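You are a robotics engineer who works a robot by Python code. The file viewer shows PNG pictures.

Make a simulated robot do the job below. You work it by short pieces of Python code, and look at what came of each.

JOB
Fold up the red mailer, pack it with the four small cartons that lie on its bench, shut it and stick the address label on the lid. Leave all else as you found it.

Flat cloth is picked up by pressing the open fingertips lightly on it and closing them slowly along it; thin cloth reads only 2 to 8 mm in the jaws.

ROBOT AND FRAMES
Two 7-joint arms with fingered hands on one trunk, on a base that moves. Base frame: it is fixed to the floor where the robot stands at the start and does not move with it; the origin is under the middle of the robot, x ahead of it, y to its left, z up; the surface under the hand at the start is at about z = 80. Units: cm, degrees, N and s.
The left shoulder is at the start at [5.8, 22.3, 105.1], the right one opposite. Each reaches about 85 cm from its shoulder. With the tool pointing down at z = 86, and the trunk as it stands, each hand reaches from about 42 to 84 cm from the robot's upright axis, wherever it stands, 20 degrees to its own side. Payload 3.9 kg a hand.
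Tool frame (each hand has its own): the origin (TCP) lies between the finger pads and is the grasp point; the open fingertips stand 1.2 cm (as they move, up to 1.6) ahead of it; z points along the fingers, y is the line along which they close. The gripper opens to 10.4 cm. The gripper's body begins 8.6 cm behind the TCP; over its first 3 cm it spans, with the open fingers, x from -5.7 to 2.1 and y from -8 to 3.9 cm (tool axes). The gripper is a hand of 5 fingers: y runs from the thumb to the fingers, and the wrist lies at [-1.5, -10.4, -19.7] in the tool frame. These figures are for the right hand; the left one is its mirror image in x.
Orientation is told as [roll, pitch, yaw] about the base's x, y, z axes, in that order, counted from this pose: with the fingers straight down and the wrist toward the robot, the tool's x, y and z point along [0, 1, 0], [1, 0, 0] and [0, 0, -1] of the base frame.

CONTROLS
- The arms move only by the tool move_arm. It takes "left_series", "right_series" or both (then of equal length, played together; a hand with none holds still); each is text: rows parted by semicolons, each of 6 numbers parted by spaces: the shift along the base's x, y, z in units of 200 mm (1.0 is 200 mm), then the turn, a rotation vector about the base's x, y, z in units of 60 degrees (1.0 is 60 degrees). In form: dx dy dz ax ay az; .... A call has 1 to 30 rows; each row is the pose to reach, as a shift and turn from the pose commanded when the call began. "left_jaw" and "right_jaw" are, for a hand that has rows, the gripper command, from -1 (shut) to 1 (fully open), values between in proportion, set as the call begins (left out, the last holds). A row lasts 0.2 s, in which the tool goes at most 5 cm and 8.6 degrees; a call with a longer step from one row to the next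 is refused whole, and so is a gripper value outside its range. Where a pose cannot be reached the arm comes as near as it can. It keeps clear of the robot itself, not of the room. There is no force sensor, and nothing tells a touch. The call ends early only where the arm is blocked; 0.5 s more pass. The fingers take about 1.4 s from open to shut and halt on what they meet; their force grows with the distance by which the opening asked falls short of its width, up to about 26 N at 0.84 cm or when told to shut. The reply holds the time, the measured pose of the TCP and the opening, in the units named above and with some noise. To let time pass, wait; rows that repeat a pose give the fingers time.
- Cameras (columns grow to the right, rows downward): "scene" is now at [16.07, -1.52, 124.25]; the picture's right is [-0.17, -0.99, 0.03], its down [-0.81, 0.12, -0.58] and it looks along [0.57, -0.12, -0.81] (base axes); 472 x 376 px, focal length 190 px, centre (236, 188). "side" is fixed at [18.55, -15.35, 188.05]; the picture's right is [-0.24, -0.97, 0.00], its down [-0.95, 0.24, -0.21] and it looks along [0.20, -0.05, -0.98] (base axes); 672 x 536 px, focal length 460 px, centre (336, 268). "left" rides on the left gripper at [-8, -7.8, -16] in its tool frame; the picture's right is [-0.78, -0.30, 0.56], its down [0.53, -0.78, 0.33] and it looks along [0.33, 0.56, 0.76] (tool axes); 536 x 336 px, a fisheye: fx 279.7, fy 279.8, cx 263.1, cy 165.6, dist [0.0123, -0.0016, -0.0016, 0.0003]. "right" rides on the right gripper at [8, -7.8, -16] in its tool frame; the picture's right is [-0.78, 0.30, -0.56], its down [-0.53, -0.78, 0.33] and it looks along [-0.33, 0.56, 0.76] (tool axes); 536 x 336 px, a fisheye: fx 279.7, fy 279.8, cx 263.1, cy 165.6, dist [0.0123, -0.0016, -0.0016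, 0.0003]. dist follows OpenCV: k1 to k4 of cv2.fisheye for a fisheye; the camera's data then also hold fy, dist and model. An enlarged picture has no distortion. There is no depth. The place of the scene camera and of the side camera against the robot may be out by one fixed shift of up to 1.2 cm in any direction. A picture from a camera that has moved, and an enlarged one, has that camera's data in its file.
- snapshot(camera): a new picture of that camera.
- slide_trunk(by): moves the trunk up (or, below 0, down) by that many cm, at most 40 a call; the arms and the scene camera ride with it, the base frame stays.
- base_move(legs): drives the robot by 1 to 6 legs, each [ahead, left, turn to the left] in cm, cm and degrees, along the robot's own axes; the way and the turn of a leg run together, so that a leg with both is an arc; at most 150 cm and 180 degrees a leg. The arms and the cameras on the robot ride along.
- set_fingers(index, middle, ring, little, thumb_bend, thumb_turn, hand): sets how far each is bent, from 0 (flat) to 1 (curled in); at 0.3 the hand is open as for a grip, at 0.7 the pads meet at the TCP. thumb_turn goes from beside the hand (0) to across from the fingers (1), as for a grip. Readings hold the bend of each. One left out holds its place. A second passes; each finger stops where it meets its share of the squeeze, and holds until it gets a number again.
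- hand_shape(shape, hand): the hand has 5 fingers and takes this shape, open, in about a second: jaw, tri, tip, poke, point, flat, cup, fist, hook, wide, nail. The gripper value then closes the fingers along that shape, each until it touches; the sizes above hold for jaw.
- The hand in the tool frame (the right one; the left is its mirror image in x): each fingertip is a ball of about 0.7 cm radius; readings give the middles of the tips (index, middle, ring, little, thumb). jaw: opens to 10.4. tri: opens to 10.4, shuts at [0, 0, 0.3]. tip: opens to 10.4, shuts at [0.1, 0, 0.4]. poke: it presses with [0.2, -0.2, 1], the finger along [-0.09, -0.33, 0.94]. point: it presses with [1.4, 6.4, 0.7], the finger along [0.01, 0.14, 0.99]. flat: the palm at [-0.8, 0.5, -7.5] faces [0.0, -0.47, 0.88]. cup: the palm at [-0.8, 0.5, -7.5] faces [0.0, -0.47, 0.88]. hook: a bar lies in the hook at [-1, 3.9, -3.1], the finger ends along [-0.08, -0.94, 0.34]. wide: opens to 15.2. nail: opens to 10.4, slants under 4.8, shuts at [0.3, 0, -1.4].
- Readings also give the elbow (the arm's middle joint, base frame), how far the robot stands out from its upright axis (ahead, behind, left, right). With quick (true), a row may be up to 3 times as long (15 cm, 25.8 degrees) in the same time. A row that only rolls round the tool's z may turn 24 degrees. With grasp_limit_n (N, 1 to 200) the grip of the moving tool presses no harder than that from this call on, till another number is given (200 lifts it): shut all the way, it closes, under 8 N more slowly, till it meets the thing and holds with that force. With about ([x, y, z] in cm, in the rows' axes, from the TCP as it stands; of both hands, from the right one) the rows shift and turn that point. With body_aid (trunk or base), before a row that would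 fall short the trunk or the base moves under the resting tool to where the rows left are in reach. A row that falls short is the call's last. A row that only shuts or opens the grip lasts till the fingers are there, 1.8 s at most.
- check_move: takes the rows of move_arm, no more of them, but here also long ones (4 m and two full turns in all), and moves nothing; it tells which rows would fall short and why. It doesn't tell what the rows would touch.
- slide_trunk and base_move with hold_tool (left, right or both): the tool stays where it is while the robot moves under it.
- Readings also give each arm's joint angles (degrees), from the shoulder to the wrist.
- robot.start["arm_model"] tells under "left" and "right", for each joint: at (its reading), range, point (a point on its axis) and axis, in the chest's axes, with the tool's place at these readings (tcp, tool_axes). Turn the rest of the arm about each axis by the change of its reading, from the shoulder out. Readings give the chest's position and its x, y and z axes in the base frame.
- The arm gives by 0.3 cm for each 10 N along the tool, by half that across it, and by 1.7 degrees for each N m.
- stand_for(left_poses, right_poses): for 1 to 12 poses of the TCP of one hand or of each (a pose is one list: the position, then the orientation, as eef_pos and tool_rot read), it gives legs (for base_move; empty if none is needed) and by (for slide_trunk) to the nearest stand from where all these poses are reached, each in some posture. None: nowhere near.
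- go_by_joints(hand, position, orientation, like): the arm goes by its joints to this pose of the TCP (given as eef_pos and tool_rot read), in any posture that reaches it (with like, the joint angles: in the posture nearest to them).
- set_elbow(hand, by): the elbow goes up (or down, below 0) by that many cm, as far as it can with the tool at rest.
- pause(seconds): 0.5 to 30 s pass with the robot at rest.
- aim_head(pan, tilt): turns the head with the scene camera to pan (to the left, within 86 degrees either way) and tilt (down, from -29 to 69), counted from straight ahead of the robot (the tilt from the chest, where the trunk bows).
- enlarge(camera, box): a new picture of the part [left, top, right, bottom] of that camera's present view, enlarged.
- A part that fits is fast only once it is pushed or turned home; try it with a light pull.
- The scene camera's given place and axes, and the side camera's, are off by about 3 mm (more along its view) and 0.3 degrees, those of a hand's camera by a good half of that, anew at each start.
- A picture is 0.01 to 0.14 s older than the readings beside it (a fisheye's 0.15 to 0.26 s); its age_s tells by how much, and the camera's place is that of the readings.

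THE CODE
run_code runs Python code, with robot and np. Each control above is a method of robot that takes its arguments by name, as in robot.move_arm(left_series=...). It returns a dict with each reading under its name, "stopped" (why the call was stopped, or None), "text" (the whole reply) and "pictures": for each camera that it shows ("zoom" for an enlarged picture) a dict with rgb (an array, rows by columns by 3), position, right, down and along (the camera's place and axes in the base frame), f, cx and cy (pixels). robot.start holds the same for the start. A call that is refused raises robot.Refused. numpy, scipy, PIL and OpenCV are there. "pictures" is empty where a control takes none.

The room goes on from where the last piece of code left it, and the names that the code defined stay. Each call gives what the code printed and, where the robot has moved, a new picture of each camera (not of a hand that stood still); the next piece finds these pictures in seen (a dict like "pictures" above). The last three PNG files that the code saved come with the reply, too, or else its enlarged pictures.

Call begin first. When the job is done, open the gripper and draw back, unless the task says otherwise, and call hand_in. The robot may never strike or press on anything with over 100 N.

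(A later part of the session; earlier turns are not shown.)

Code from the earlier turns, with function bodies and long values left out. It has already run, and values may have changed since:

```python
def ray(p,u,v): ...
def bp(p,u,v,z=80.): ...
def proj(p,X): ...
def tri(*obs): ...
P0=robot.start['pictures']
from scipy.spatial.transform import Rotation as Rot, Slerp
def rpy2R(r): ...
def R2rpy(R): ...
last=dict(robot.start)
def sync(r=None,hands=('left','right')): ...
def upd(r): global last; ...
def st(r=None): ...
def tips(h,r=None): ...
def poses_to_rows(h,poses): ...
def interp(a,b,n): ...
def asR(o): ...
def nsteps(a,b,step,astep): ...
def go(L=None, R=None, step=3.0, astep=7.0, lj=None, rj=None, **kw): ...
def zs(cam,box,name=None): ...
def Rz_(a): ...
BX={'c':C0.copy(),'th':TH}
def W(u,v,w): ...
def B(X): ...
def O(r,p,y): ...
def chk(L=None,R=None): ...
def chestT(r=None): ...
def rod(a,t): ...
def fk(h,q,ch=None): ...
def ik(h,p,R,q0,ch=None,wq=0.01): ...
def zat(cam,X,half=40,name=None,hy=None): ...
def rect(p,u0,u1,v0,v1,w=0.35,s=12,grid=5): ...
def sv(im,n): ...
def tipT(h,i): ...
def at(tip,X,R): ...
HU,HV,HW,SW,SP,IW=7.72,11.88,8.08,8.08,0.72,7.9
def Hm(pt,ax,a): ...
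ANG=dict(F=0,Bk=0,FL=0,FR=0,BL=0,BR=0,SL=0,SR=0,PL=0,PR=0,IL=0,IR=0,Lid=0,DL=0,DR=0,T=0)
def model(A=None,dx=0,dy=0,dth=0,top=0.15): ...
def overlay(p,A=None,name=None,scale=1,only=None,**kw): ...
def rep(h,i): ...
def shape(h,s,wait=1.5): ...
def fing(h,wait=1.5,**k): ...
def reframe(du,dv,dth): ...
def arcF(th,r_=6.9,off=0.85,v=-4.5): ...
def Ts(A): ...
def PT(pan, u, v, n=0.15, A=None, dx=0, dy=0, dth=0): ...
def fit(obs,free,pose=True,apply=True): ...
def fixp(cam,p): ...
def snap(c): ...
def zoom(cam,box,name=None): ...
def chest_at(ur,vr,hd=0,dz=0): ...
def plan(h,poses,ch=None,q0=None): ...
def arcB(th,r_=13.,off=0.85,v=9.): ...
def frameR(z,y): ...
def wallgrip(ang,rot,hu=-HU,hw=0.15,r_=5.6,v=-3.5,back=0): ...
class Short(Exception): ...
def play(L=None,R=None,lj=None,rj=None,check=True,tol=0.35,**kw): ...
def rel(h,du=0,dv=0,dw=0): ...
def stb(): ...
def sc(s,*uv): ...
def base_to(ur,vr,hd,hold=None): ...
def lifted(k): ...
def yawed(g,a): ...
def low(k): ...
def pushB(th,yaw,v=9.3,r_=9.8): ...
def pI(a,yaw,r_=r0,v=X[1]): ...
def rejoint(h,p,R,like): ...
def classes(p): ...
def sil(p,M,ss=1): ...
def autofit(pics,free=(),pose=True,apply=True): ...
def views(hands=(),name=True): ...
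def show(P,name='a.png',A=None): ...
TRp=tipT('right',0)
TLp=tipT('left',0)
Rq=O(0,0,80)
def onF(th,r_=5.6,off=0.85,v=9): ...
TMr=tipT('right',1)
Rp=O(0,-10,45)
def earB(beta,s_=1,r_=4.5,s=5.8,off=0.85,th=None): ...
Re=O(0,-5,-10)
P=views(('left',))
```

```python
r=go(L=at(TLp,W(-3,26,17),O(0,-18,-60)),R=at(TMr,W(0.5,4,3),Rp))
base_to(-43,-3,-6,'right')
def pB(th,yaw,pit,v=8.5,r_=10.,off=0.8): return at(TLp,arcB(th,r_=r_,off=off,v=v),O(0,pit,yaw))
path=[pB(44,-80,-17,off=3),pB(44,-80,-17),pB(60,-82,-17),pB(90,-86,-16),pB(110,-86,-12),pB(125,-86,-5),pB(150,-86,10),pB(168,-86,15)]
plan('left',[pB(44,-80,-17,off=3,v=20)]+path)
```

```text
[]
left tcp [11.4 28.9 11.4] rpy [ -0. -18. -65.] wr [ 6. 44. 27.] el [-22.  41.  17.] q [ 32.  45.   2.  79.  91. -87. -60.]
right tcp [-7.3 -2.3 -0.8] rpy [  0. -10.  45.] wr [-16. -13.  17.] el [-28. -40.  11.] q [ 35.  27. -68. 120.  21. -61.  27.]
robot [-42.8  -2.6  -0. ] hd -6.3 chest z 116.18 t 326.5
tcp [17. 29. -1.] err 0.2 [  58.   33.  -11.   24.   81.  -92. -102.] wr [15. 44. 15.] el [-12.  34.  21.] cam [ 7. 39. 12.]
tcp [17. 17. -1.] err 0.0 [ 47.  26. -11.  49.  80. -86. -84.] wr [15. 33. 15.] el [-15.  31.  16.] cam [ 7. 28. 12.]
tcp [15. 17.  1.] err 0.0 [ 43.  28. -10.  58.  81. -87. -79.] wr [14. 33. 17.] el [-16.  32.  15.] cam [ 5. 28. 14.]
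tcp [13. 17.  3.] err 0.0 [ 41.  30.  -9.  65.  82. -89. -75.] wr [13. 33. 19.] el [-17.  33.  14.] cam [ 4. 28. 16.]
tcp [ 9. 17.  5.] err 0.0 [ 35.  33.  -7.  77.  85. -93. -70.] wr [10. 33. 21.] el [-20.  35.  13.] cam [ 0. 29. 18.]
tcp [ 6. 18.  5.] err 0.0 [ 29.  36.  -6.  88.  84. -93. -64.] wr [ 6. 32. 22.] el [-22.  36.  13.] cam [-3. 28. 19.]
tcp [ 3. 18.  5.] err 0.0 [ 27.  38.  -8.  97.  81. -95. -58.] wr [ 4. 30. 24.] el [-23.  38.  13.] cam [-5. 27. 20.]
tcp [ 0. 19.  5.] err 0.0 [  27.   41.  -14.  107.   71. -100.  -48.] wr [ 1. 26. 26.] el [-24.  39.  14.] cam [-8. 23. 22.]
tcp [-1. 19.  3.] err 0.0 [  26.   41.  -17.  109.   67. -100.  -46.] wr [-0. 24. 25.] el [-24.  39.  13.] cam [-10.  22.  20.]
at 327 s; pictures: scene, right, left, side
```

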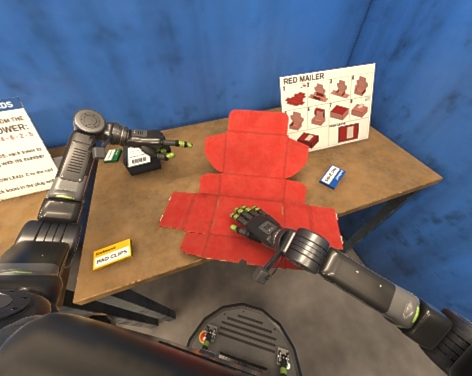

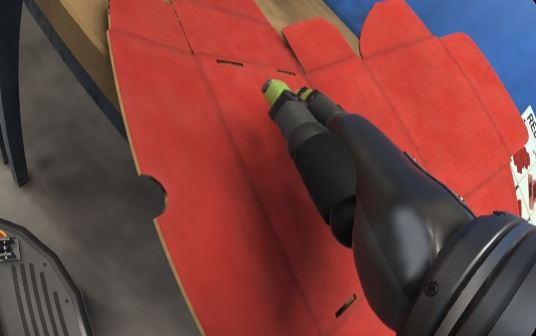

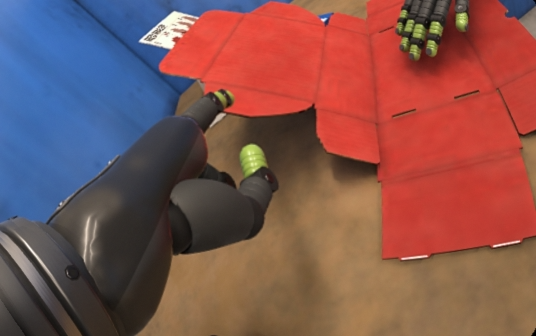

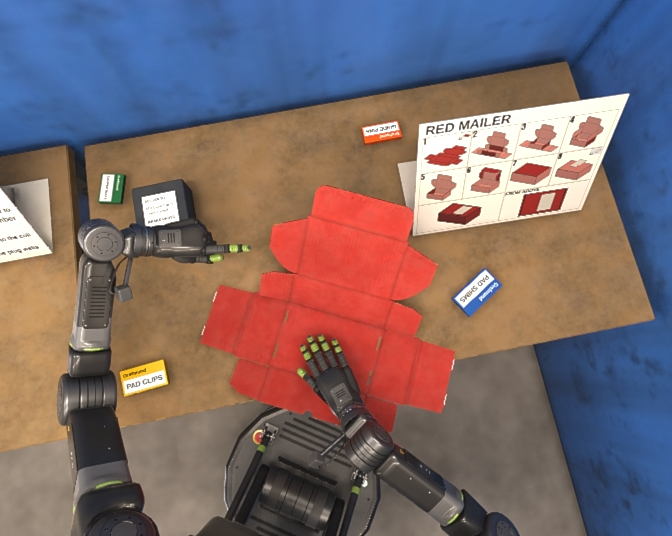

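```python
def Wold(u,v,w,c=(26.55,-11.41,80.05),th=-3.25): return np.array(c)+Rz_(th)@np.array([u,v,w],float)
OBS={'disp':(Wold(37.3,28,3.9),Rz_(0),np.array([6.6,6.3,3.9])),'label':(Wold(30,27.5,8),Rz_(0),np.array([3,4,0.2]))}
ps0=fixp('side',P0['side'])
print('disp top corners',[bp(ps0,u,v,87.8).round(1) for u,v in ((132,189),(183,181),(188,222),(135,229))],'label',[bp(ps0,u,v,88.05).round(1) for u,v in ((147,243),(181,236),(175,191),(141,197))])
print('card',[bp(ps0,u,v,80).round(1) for u,v in ((415,235),(581,209),(398,164))])
X,e=tri((ps0,420,124),(snap('scene'),280,77)); print('card top left',X,e)
X,e=tri((ps0,629,94),(snap('scene'),376,63)); print('card top right',X,e)
```

```text
disp top corners [array([69.6, 20. , 87.8]), array([68.7,  8.2, 87.8]), array([58.6,  8.9, 87.8]), array([59.9, 20.9, 87.8])] label [array([55.9, 18.7, 88. ]), array([55.6, 11. , 88. ]), array([66.6, 10.4, 88. ]), array([67.1, 18.2, 88. ])]
card [array([ 44.8, -42.3,  80. ]), array([ 41.2, -84. ,  80. ]), array([ 63.8, -43.4,  80. ])]
card top left [ 59.59 -42.73 107.1 ] [0.16, 0.16]
card top right [ 55.47 -84.07 107.52] [0.0, 0.0]
at 327 s; pictures: none, as the robot has not moved
```

```python
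cardR=np.array([np.array([14.6,-0.9,27.2])/30.9,np.array([0.088,0.996,0]),[0,0,0]]); cardR[2]=np.cross(cardR[0],cardR[1]); cardR[2]/=np.linalg.norm(cardR[2]); cardR[0]=np.cross(cardR[1],cardR[2])
OBS={'disp':(np.array([64.2,14.5,83.9]),Rz_(-4),np.array([5.4,6.2,3.9])),'label':(np.array([58,14.8,88.0]),Rz_(-3),np.array([2.6,4,0.2])),
'card':(np.array([50.3,-63.3,93.7]),cardR.T,np.array([15.6,21,0.4])),'table':(np.array([46,-28,78]),Rz_(-3.4),np.array([31.5,66,2.05])),'table2':(np.array([52,95,78]),Rz_(-3.4),np.array([33,55,2.05]))}
HS=[((-1.7,2.0,-7.5),3.8,'palm'),((-1.6,-1.5,-10),4.0,'palm2'),((0.4,-3.2,-7),2.4,'thenar'),((-1.5,-7.1,-15.3),3.8,'j7'),((-1.5,-10.4,-19.7),5.5,'wrist'),((8,-7.8,-16.5),2.4,'cam')]
def spheres(h,p,R,tp=None):
    m=np.array([1 if h=='right' else -1,1,1]); S=[(p+R@(np.array(c)*m),r_,n) for c,r_,n in HS]
    for i,t in enumerate(tp if tp is not None else last[h+'_fingertips']): S.append((p+R@np.array(t),0.75,'tip%d'%i))
    return S
def clear(h,poses,thr=1.5,skip=()):
    worst={}
    for k,(p,R) in enumerate(poses):
        for c,r_,n in spheres(h,p,R):
            for on,(oc,oR,oh) in OBS.items():
                if on.startswith('table') and n.startswith('tip'): continue
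                d=np.linalg.norm(np.maximum(np.abs((c-oc)@oR)-oh,0))-r_
                if d<thr and d<worst.get((n,on),(9,0))[0]: worst[(n,on)]=(round(float(d),1),k)
    print(h,'clearance issues:',worst); return worst
appr=[at(TLp,W(14,18.5,11),O(0,-17,-76)),at(TLp,W(16.3,16.5,6.3),O(0,-15,-76)),pB(44,-78,-15,off=2.5,v=12),pB(44,-80,-16,off=2.5)]
clear('left',appr+path,thr=2.5)
```

```text
left clearance issues: {('j7', 'label'): (2.3, 1)}
at 327 s; pictures: none, as the robot has not moved
```

```python
r=go(R=at(TMr,W(0.5,4,-1.4),Rp),step=0.6,tol=3); print(B(tips('right')))
r=go(L=appr[0]); r=go(L=appr[1:],step=1.0); stb(); print(B(tips('left')))
P=views(); show(P)
```

```text
right off by [0.16 0.34 0.74] 3.3
[[-1.9   5.21  0.65]
 [ 0.65  4.46  0.66]
 [ 1.39  2.1   0.73]
 [ 1.23 -1.21  0.95]
 [-7.07  4.03  1.54]]
left tcp [16.4 17.2 -0.1] rpy [  0. -16. -80.] wr [15. 33. 16.] el [-15.  32.  16.] q [ 45.  28. -13.  53.  82. -85. -81.]
right tcp [-7.1 -1.8 -3.8] rpy [ -0. -14.  45.] wr [-17. -13.  13.] el [-30. -40.  10.] q [ 30.  28. -68. 116.  16. -51.  26.]
robot [-42.8  -2.6  -0. ] hd -6.3 chest z 116.14 t 333.5
[[16.64  8.62  4.99]
 [16.9  19.63  5.22]
 [18.38 20.33  5.73]
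 [19.49 20.5   6.14]
 [15.09 14.73  3.36]]
at 333 s; pictures: scene, right, left, side, a.png
```

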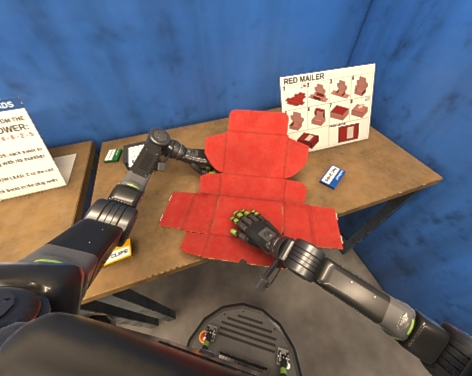

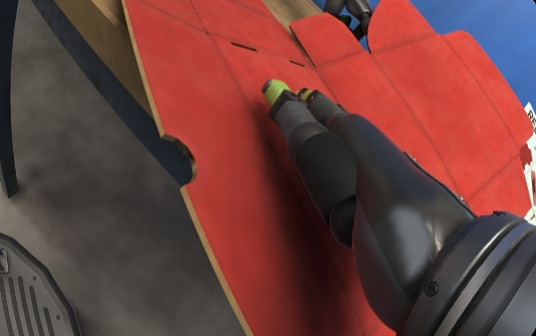

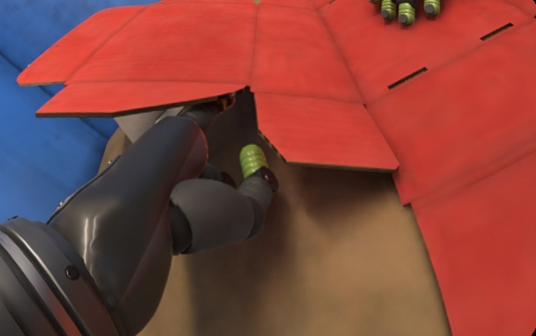

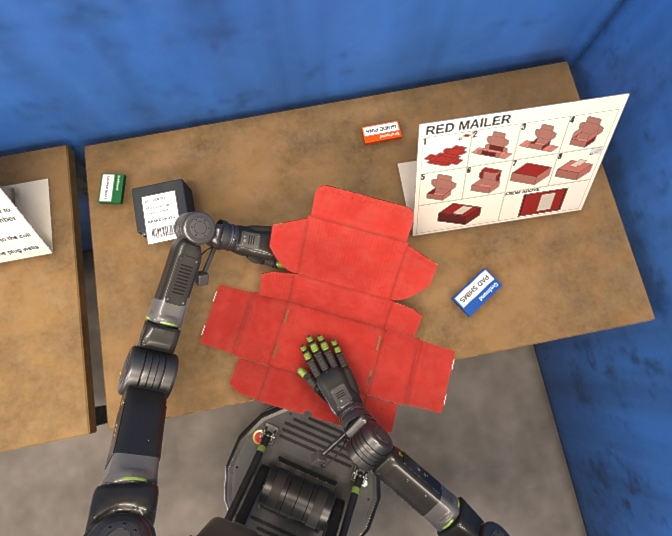

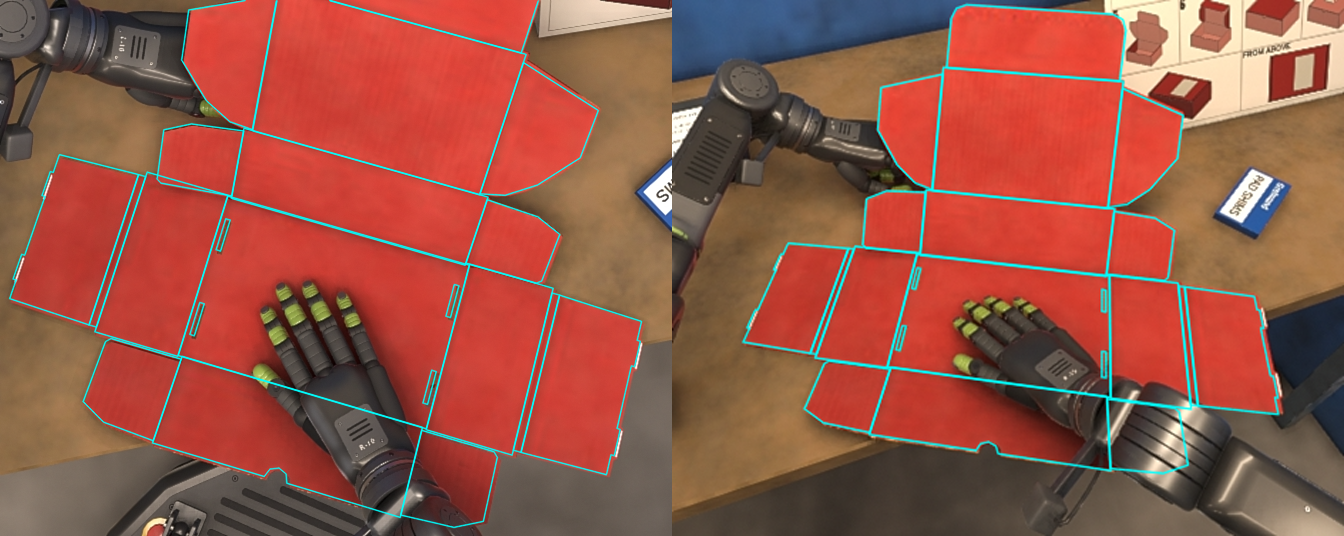

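```python
path=[pB(a,y,p_,r_=10.3) for a,y,p_ in ((44,-81,-16),(60,-86,-12),(75,-90,-5),(90,-90,0))]
r=go(L=path,step=0.6,astep=2); stb(); print(B(tips('left')[0]))
ANG['Bk']=88; P=views(); autofit(P,['Bk','Lid']); show(P,'a.png')
```

```text
left tcp [ 9.8 18.1  7.9] rpy [  0.  -0. -90.] wr [11. 29. 28.] el [-17.  35.  17.] q [ 45.  36. -18.  81.  78. -99. -63.]
right tcp [-7.1 -1.8 -3.8] rpy [ -0. -14.  45.] wr [-17. -13.  13.] el [-30. -40.  10.] q [ 30.  28. -68. 116.  16. -51.  26.]
robot [-42.8  -2.6  -0. ] hd -6.3 chest z 116.14 t 338.6
[ 8.23  7.87 11.11]
fit {'Bk': 93.0, 'Lid': 0.8} [ 0.   -0.15  0.5 ] cost 0.125
{'c': array([ 24.07, -15.09,  80.05]), 'th': np.float64(-29.659047151173134)}
at 339 s; pictures: scene, right, left, side, a.png
```

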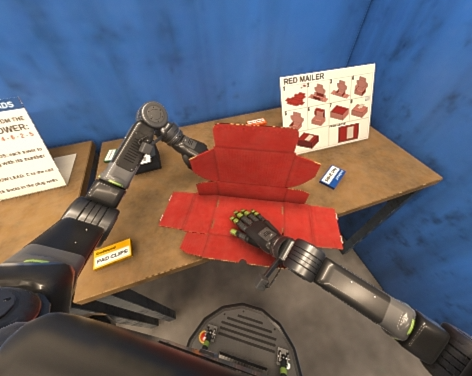

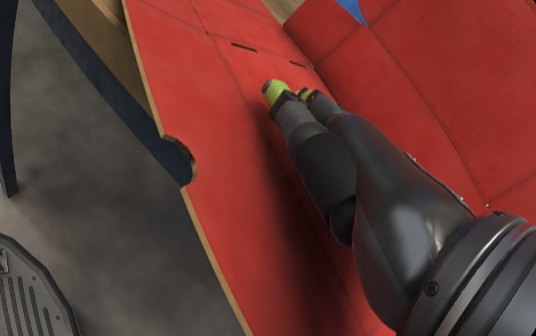

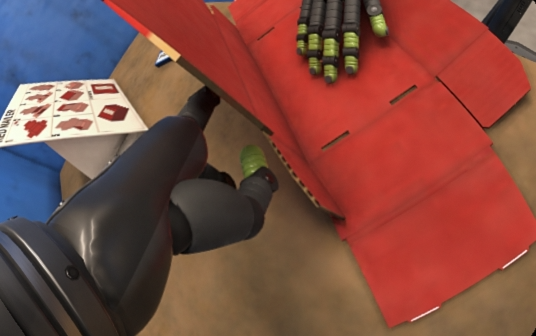

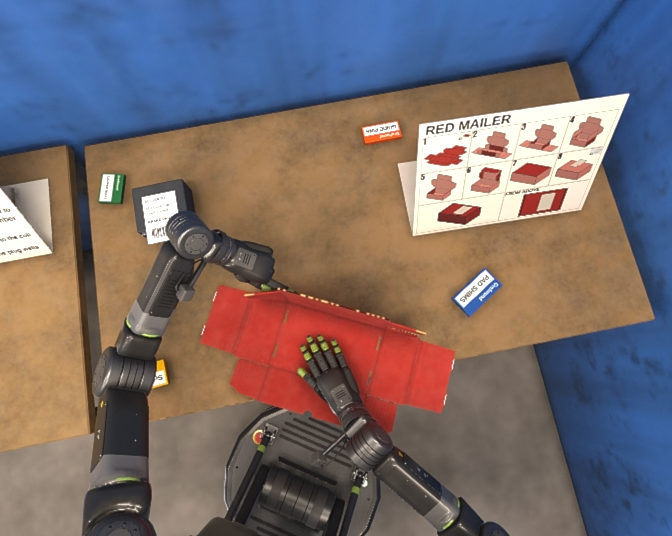

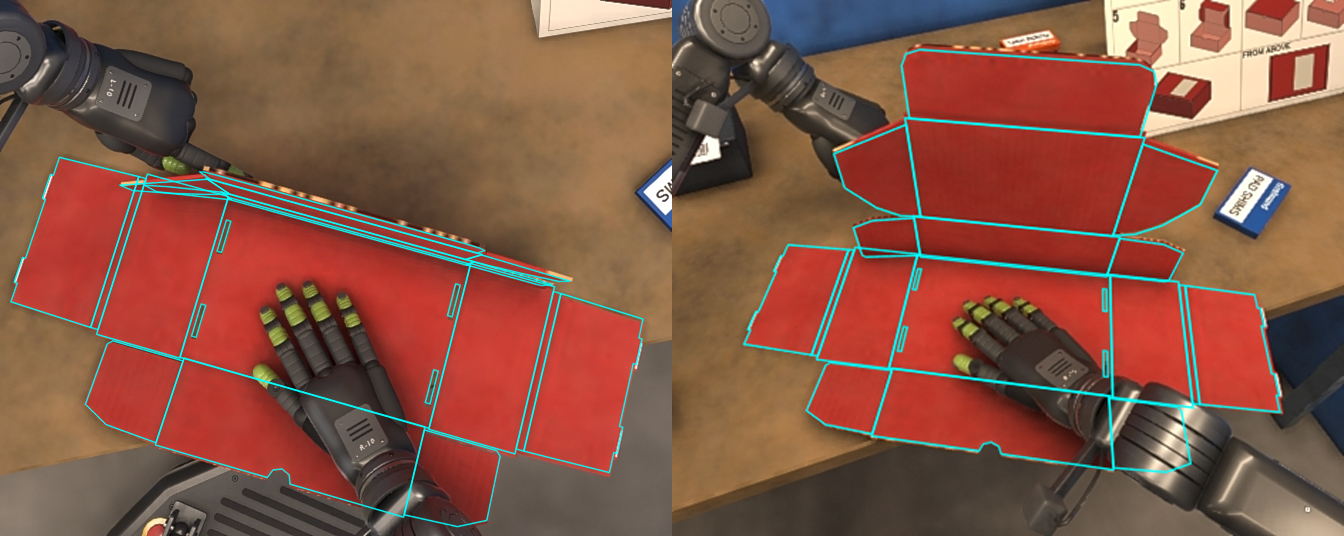

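```python
reframe(0,0.1,-0.4)
path=[pB(a,y,p_,r_=10.3) for a,y,p_ in ((100,-90,4),(110,-90,8),(121,-90,12))]
r=go(L=path,step=0.5,astep=2); stb(); print(B(tips('left')[0]),B(tips('right')[1]))
ANG['Bk']=122; ANG['BL']=3; P=views(); show(P,'a.png'); z=zat('right',W(6,14,2),55,'b.png')
```

```text
{'c': array([ 24.12, -15.01,  80.05]), 'th': np.float64(-30.059047151173132)}
left tcp [ 4.4 18.7  8.9] rpy [  0.  12. -89.] wr [ 6. 25. 30.] el [-18.  39.  18.] q [  43.   42.  -24.   98.   76. -101.  -49.]
right tcp [-7.  -1.7 -3.8] rpy [ -0. -14.  45.] wr [-17. -13.  13.] el [-30. -40.  10.] q [ 30.  28. -68. 116.  15. -51.  26.]
robot [-42.8  -2.5  -0. ] hd -6.4 chest z 116.14 t 341.7
[3.89 8.09 9.86] [0.73 4.46 0.83]
at 343 s; pictures: scene, right, left, side, a.png, b.png
```

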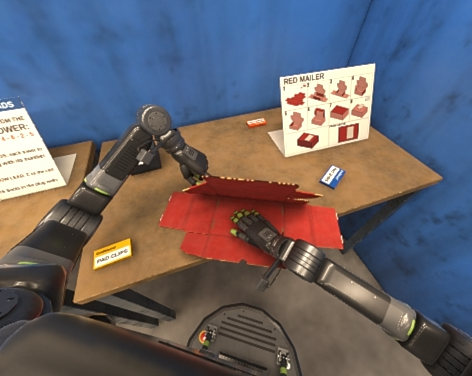

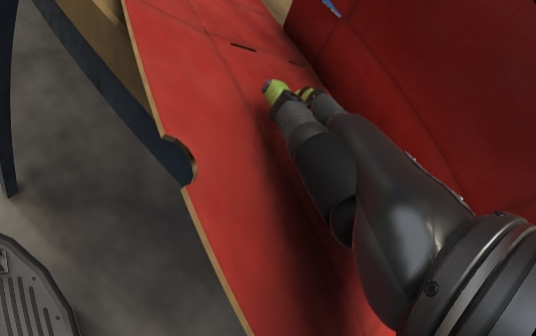

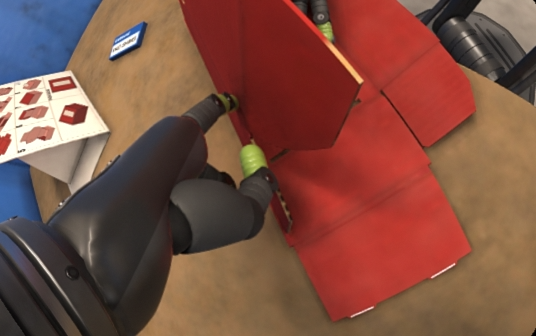

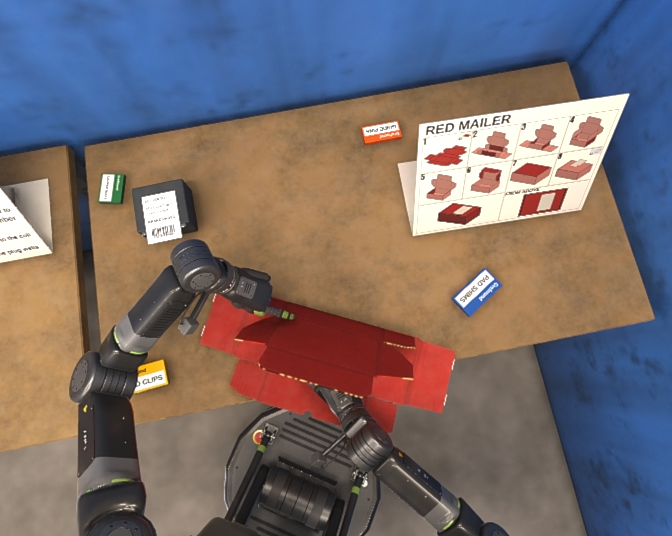

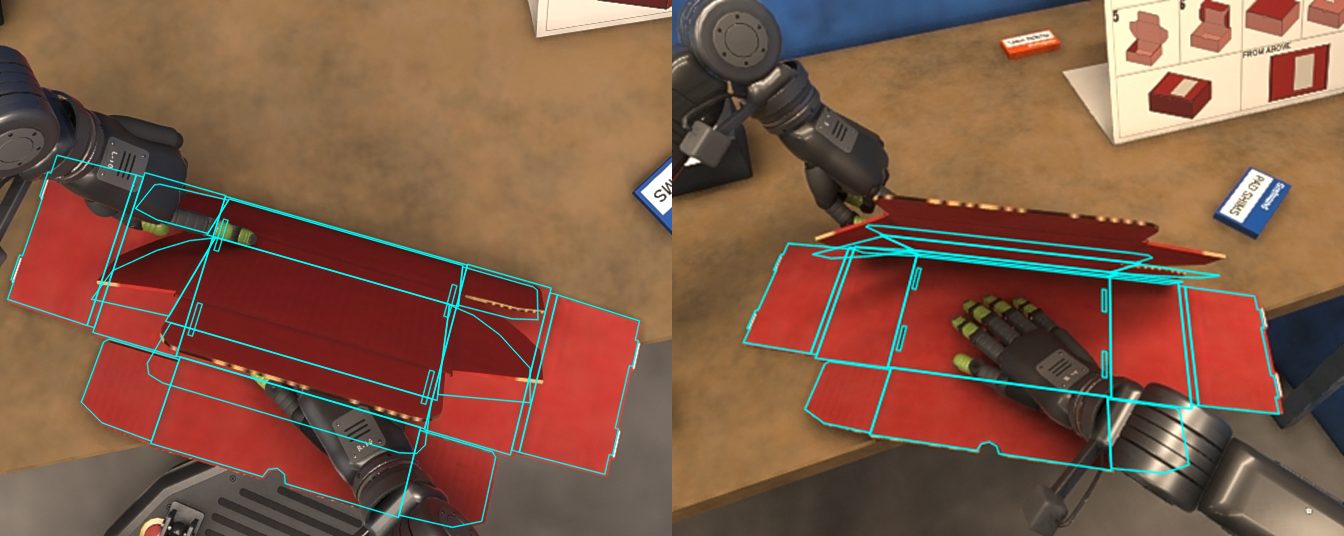

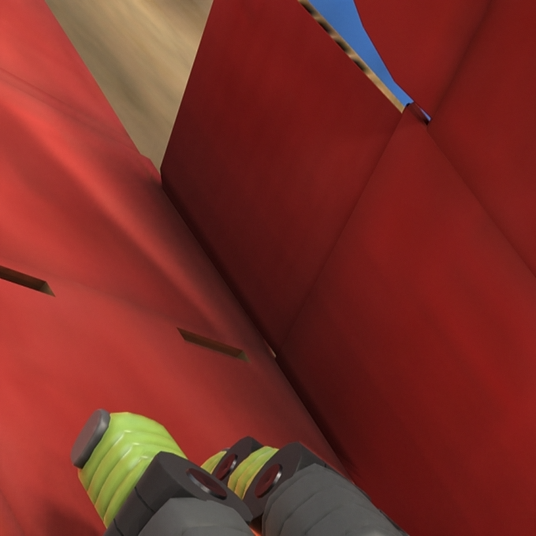

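```python
path=[pB(a,y,p_,r_=10.3) for a,y,p_ in ((130,-90,13),(140,-90,15))]
r=go(L=path,step=0.4,astep=2); stb(); print(B(tips('left')[0]),B(tips('right')[1]))
ANG['Bk']=135; P=views(); autofit(P,['Bk','Lid'],pose=False); show(P,'a.png'); z=zat('left',W(6,14,2),75,'b.png')
```

```text
left off by [-0.06 -0.43  0.29] 0.7
left tcp [ 1.5 18.4  7.6] rpy [  0.  14. -90.] wr [ 3. 24. 29.] el [-20.  40.  17.] q [  38.   44.  -25.  105.   75. -100.  -46.]
right tcp [-7.2 -1.9 -3.9] rpy [ -0. -14.  45.] wr [-17. -13.  13.] el [-30. -40.  10.] q [ 30.  28. -68. 116.  16. -51.  26.]
robot [-42.8  -2.5  -0. ] hd -6.4 chest z 116.1 t 345.3
[0.57 8.82 7.32] [0.39 4.42 0.68]
fit {'Bk': 139.8, 'Lid': 1.0} None cost 0.164
at 346 s; pictures: scene, left, side, a.png, b.png
```

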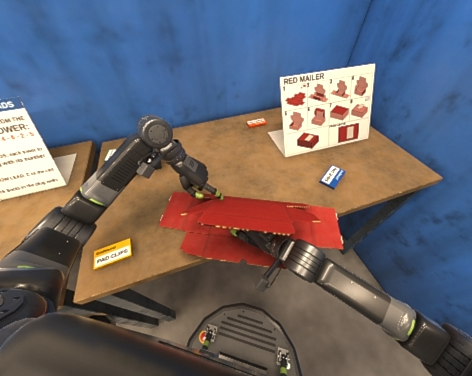

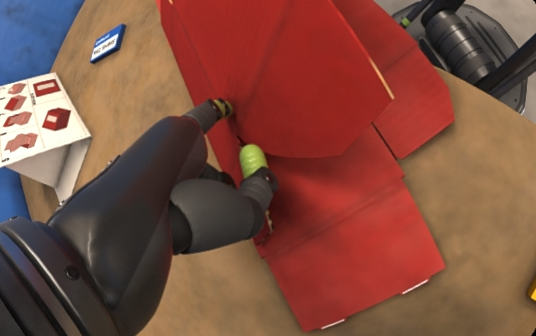

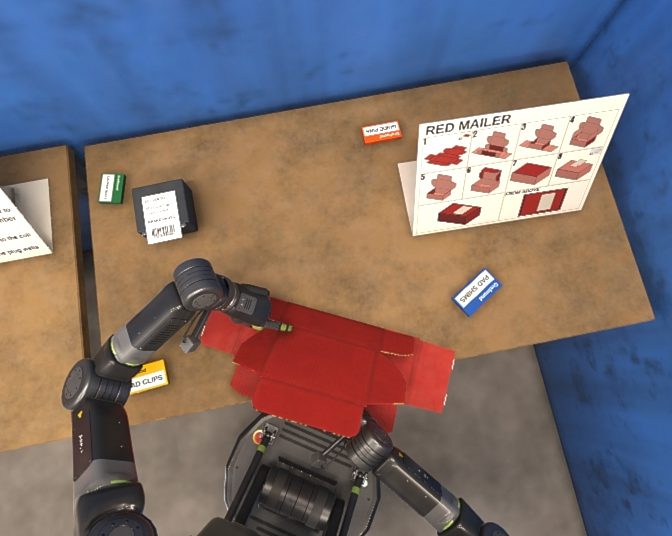

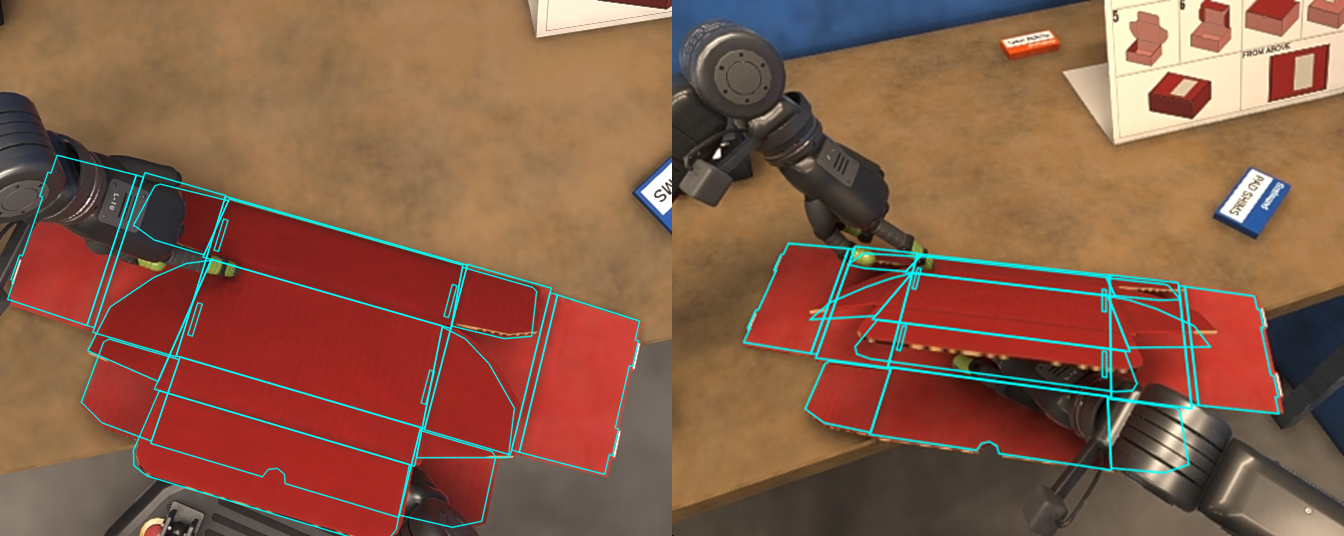

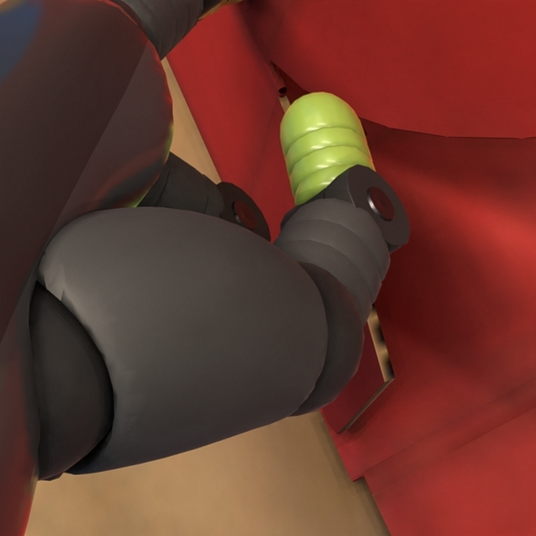

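```python
def bpath(angs,r_=10.3,off=0.8): return [pB(a,np.interp(a,[44,60,75],[-81,-86,-90]),np.interp(a,[44,60,75,90,110,121,140],[-16,-12,-5,0,8,12,15]),r_=r_,off=off) for a in angs]
r=go(L=bpath([130,120,110,100,90,80,70,60]),step=1.5,astep=4)
ANG['Bk']=80; ANG['Lid']=0; P=views(); autofit(P,['Bk','Lid','DL'],pose=False); show(P,'a.png'); print(B(tips('left')[0]))
```

```text
fit {'Bk': 97.0, 'Lid': 4.8, 'DL': 24.0} None cost 0.156
[13.62  8.42  8.5 ]
at 349 s; pictures: scene, left, side, a.png
```

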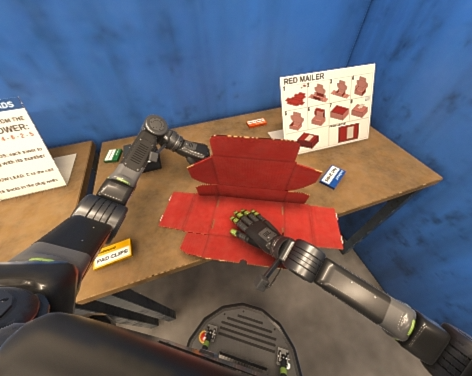

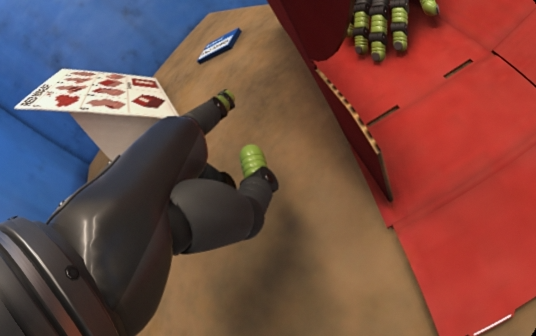

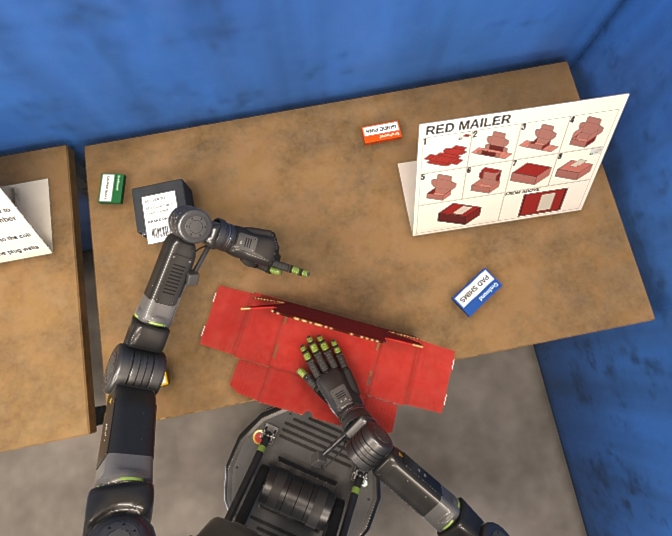

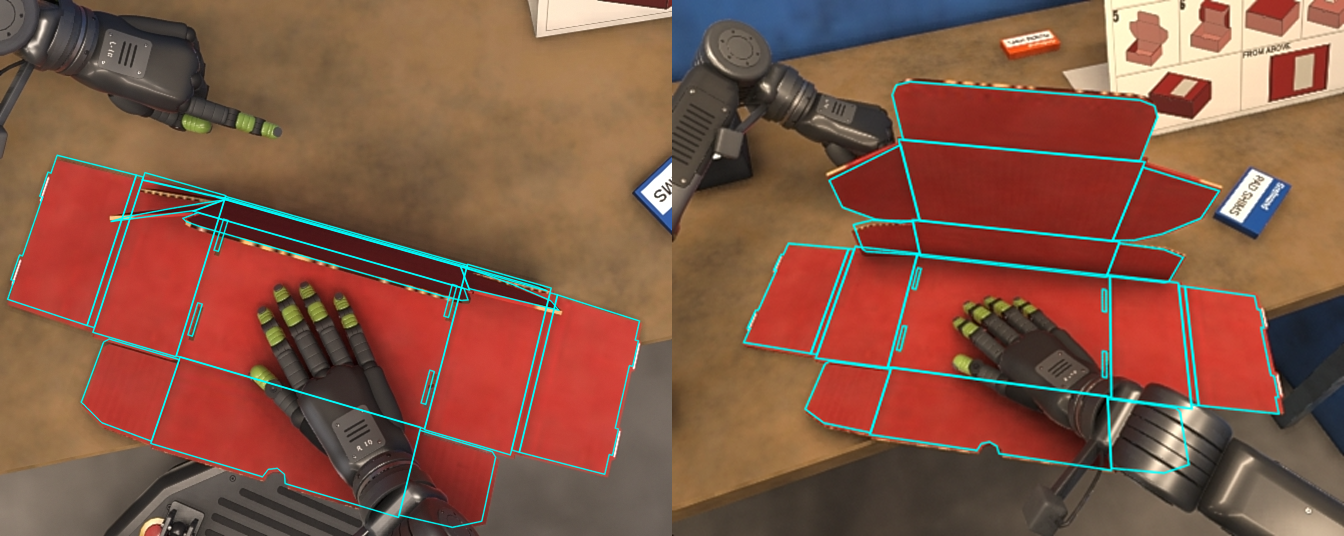

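```python
def fB(th,r_=13.,v=8.,off=0.9): return at(TLp,arcB(th,r_=r_,off=-off,v=v),O(0,-8,-45))
r=go(L=[at(TLp,W(13,14,12),O(0,-12,-84)),at(TLp,W(11,23,15),O(0,-12,-75)),at(TLp,W(0,22,15),O(0,-8,-55)),fB(100,off=4,v=13),fB(100,off=2)],step=2.5)
r=go(L=[fB(a) for a in (100,90,80,75)],step=0.7); print(B(tips('left')[0]))
ANG['Bk']=75; ANG['Lid']=0; P=views(); autofit(P,['Bk'],pose=False)
r=go(L=[fB(90),fB(100,off=3,v=12),at(TLp,W(-2,22,15),O(0,-8,-55))],step=1.5)
ANG['Bk']=87; P=views(('left',)); autofit(P,['Bk','Lid','DL'],pose=False); show(P,'a.png')
```

```text
[10.28  7.7  13.56]
fit {'Bk': 74.5} None cost 0.126
fit {'Bk': 84.8, 'Lid': -1.8, 'DL': 17.2} None cost 0.167
at 361 s; pictures: scene, left, side, a.png
```

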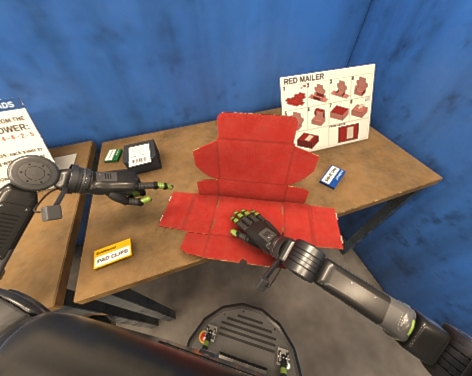

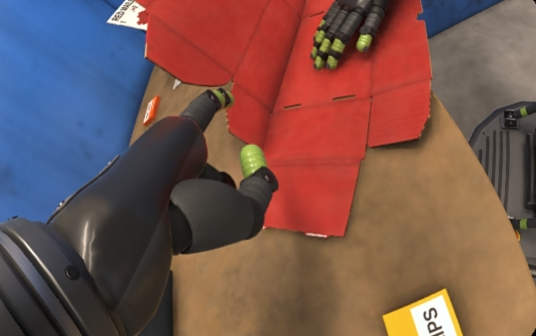

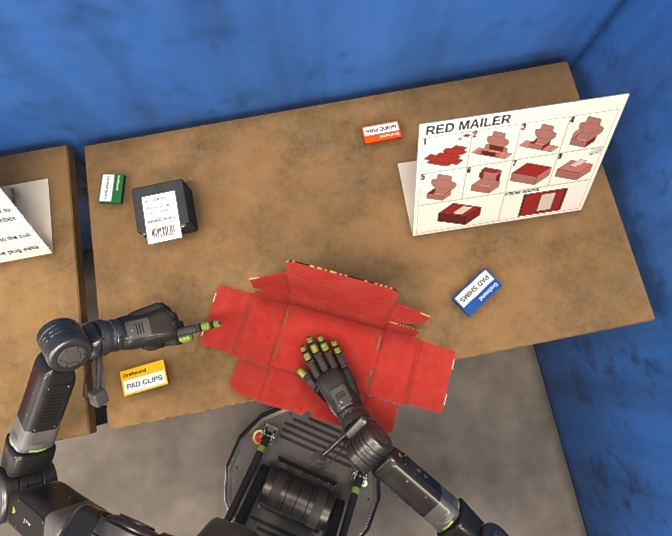

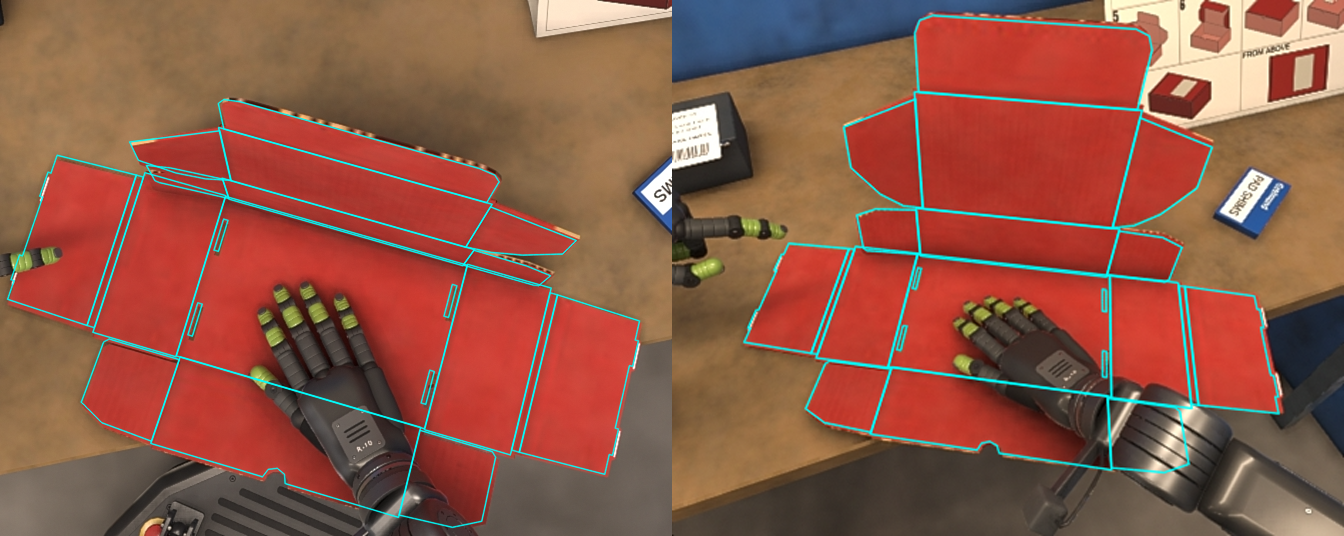

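```python
ANG['Bk']=83.5; ANG['Lid']=0
r=go(R=at(TMr,W(0.5,4,4),Rp),step=0.8)
r=go(R=at(TMr,W(-3,-10,14),O(0,-10,55)))
base_to(-58,-3,0)
upd(robot.hand_shape(shape='jaw',hand='left')); shape('right','point',1.5); fing('right',1.5,index=0.0); TRp=tipT('right',0)
def Ry_(a): return Rz_(BX['th'])@Rot.from_euler('y',a,degrees=True).as_matrix()@Rz_(-BX['th'])
def Rx_(a): return Rz_(BX['th'])@Rot.from_euler('x',a,degrees=True).as_matrix()@Rz_(-BX['th'])
Rpin=Ry_(-10)@O(0,0,-90)
r=go(L=[(W(-3,14,14),O(0,-5,-75)),(W(1,2,9),Rpin)],lj=0.55); 
r=go(L=(W(2,1,2.0),Rpin),step=1.5); r=go(L=(W(2,1,0.6),Rpin),step=0.4,tol=2); print(B(tips('left')))
def pF(th,pit,yaw=35,r_=6.3,off=0.8,v=-1.8): return at(TRp,arcF(th,r_=r_,off=off,v=v),O(0,pit,yaw))
r=go(R=[at(TRp,W(-20,-6,6),O(0,-28,35)),at(TRp,W(-18,-4.5,-0.5),O(0,-28,35))]); stb()
P=views(('right',)); ANG['F']=12; autofit(P,['F','Bk']); show(P)
```

```text
[]
left tcp [-25.4  33.7  10.8] rpy [  0.  -8. -49.] wr [-33.  44.  29.] el [-61.  46.  17.] q [-18.  52.  36. 121.  91. -80. -39.]
right tcp [-23.4 -14.2  10.3] rpy [ -0. -10.  61.] wr [-29. -27.  28.] el [-43. -53.  24.] q [ 46.  62. -56. 135.  66. -51.   5.]
robot [-57.2  -3.   -0. ] hd 0.2 chest z 116.23 t 368.0
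right point [0.29, 1.0, 1.0, 1.0, 0.98, 0.87] [[1.34, 6.27, 0.06], [-0.98, -0.69, -5.64], [-2.51, -1.0, -6.36], [-3.65, -1.0, -6.67], [1.78, 3.01, -2.73]]
right [0.0, 1.0, 1.0, 1.0, 0.98, 0.87] [[1.03, 9.64, -2.4], [-0.98, -0.69, -5.64], [-2.51, -1.0, -6.36], [-3.65, -1.0, -6.67], [1.78, 3.01, -2.73]]
[[ 1.2  -3.66  0.89]
 [ 2.9  -3.87  1.27]
 [ 4.42 -3.78  1.95]
 [ 5.71 -3.77  3.7 ]
 [ 1.79  5.77  1.05]]
left tcp [1.9 1.1 1.5] rpy [ 10.  -0. -90.] wr [-0. 11. 21.] el [-28.  24.  19.] q [ 59.  10. -42.  55.  70. -73. -70.]
right tcp [-23.3  -9.6  -7.1] rpy [  0. -28.  35.] wr [-38. -22.   5.] el [-56. -45.  10.] q [ -2.  39. -46. 119. -16. -27.  42.]
robot [-57.2  -3.   -0. ] hd 0.1 chest z 116.05 t 384.1
fit {'F': 16.5, 'Bk': 84.5} [-0.8 -0.7  1.3] cost 0.155
{'c': array([ 23.08, -15.21,  80.05]), 'th': np.float64(-28.75904715117313)}
at 384 s; pictures: scene, right, left, side, a.png
```

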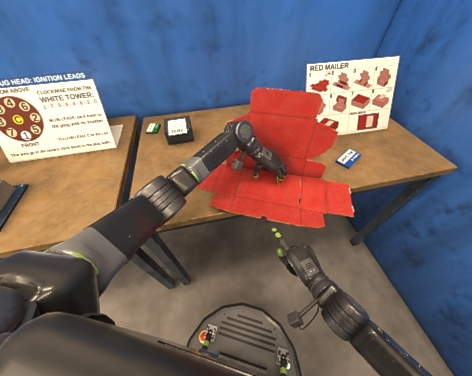

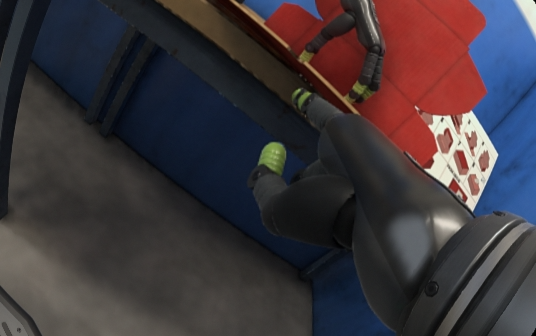

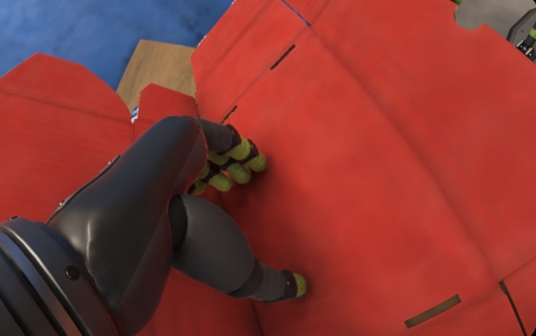

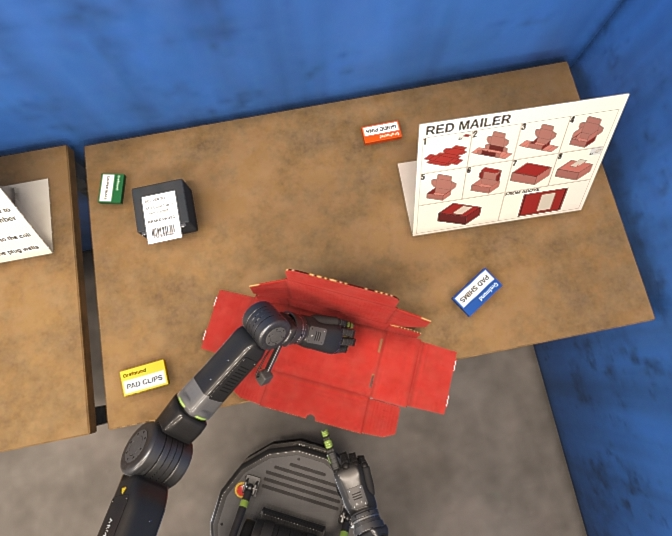

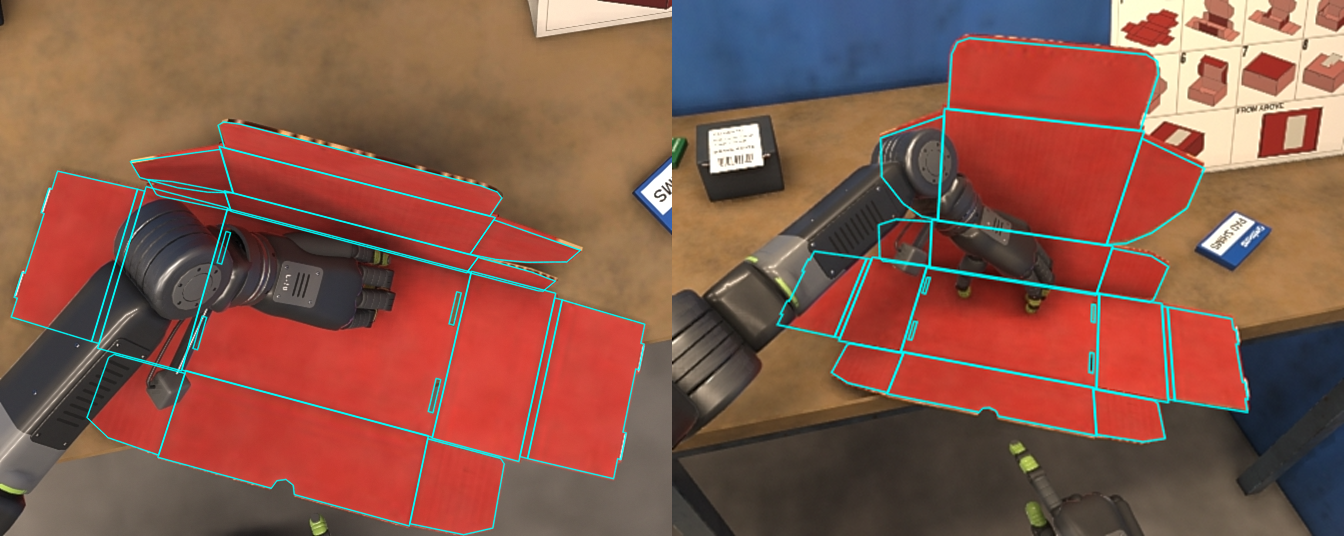

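```python
def fpath(angs,v=1.5): return [pF(a,np.interp(a,[0,40,90,128],[-28,-28,-22,-10]),v=v) for a in angs]
r=go(R=[at(TRp,W(-17.5,-1,-0.3),O(0,-28,35))]+fpath([5]),step=1.0)
r=go(R=fpath([15,30,45,60,75,90]),step=0.8); stb(); print(B(tips('right')[0]),B(tips('left')[[0,4]]))
ANG['F']=88; P=views(('right',)); autofit(P,['F']); show(P)
```

```text
left tcp [2.9 1.6 1.4] rpy [ 10.  -1. -91.] wr [ 1. 12. 21.] el [-26.  25.  19.] q [ 59.  10. -42.  54.  70. -73. -70.]
right tcp [-14.5  -3.9   0.5] rpy [ -0. -22.  35.] wr [-28. -15.  15.] el [-43. -40.  11.] q [ 26.  33. -55. 119.  10. -49.  34.]
robot [-56.5  -1.   -0. ] hd -1.1 chest z 116.1 t 390.1
[-8.7   1.62  6.13] [[ 2.34 -3.03  0.96]
 [ 3.05  6.17  1.01]]
fit {'F': 87.8} [ 0.25  0.   -0.5 ] cost 0.153
{'c': array([ 23.3 , -15.33,  80.05]), 'th': np.float64(-29.25904715117313)}
at 390 s; pictures: scene, right, left, side, a.png
```

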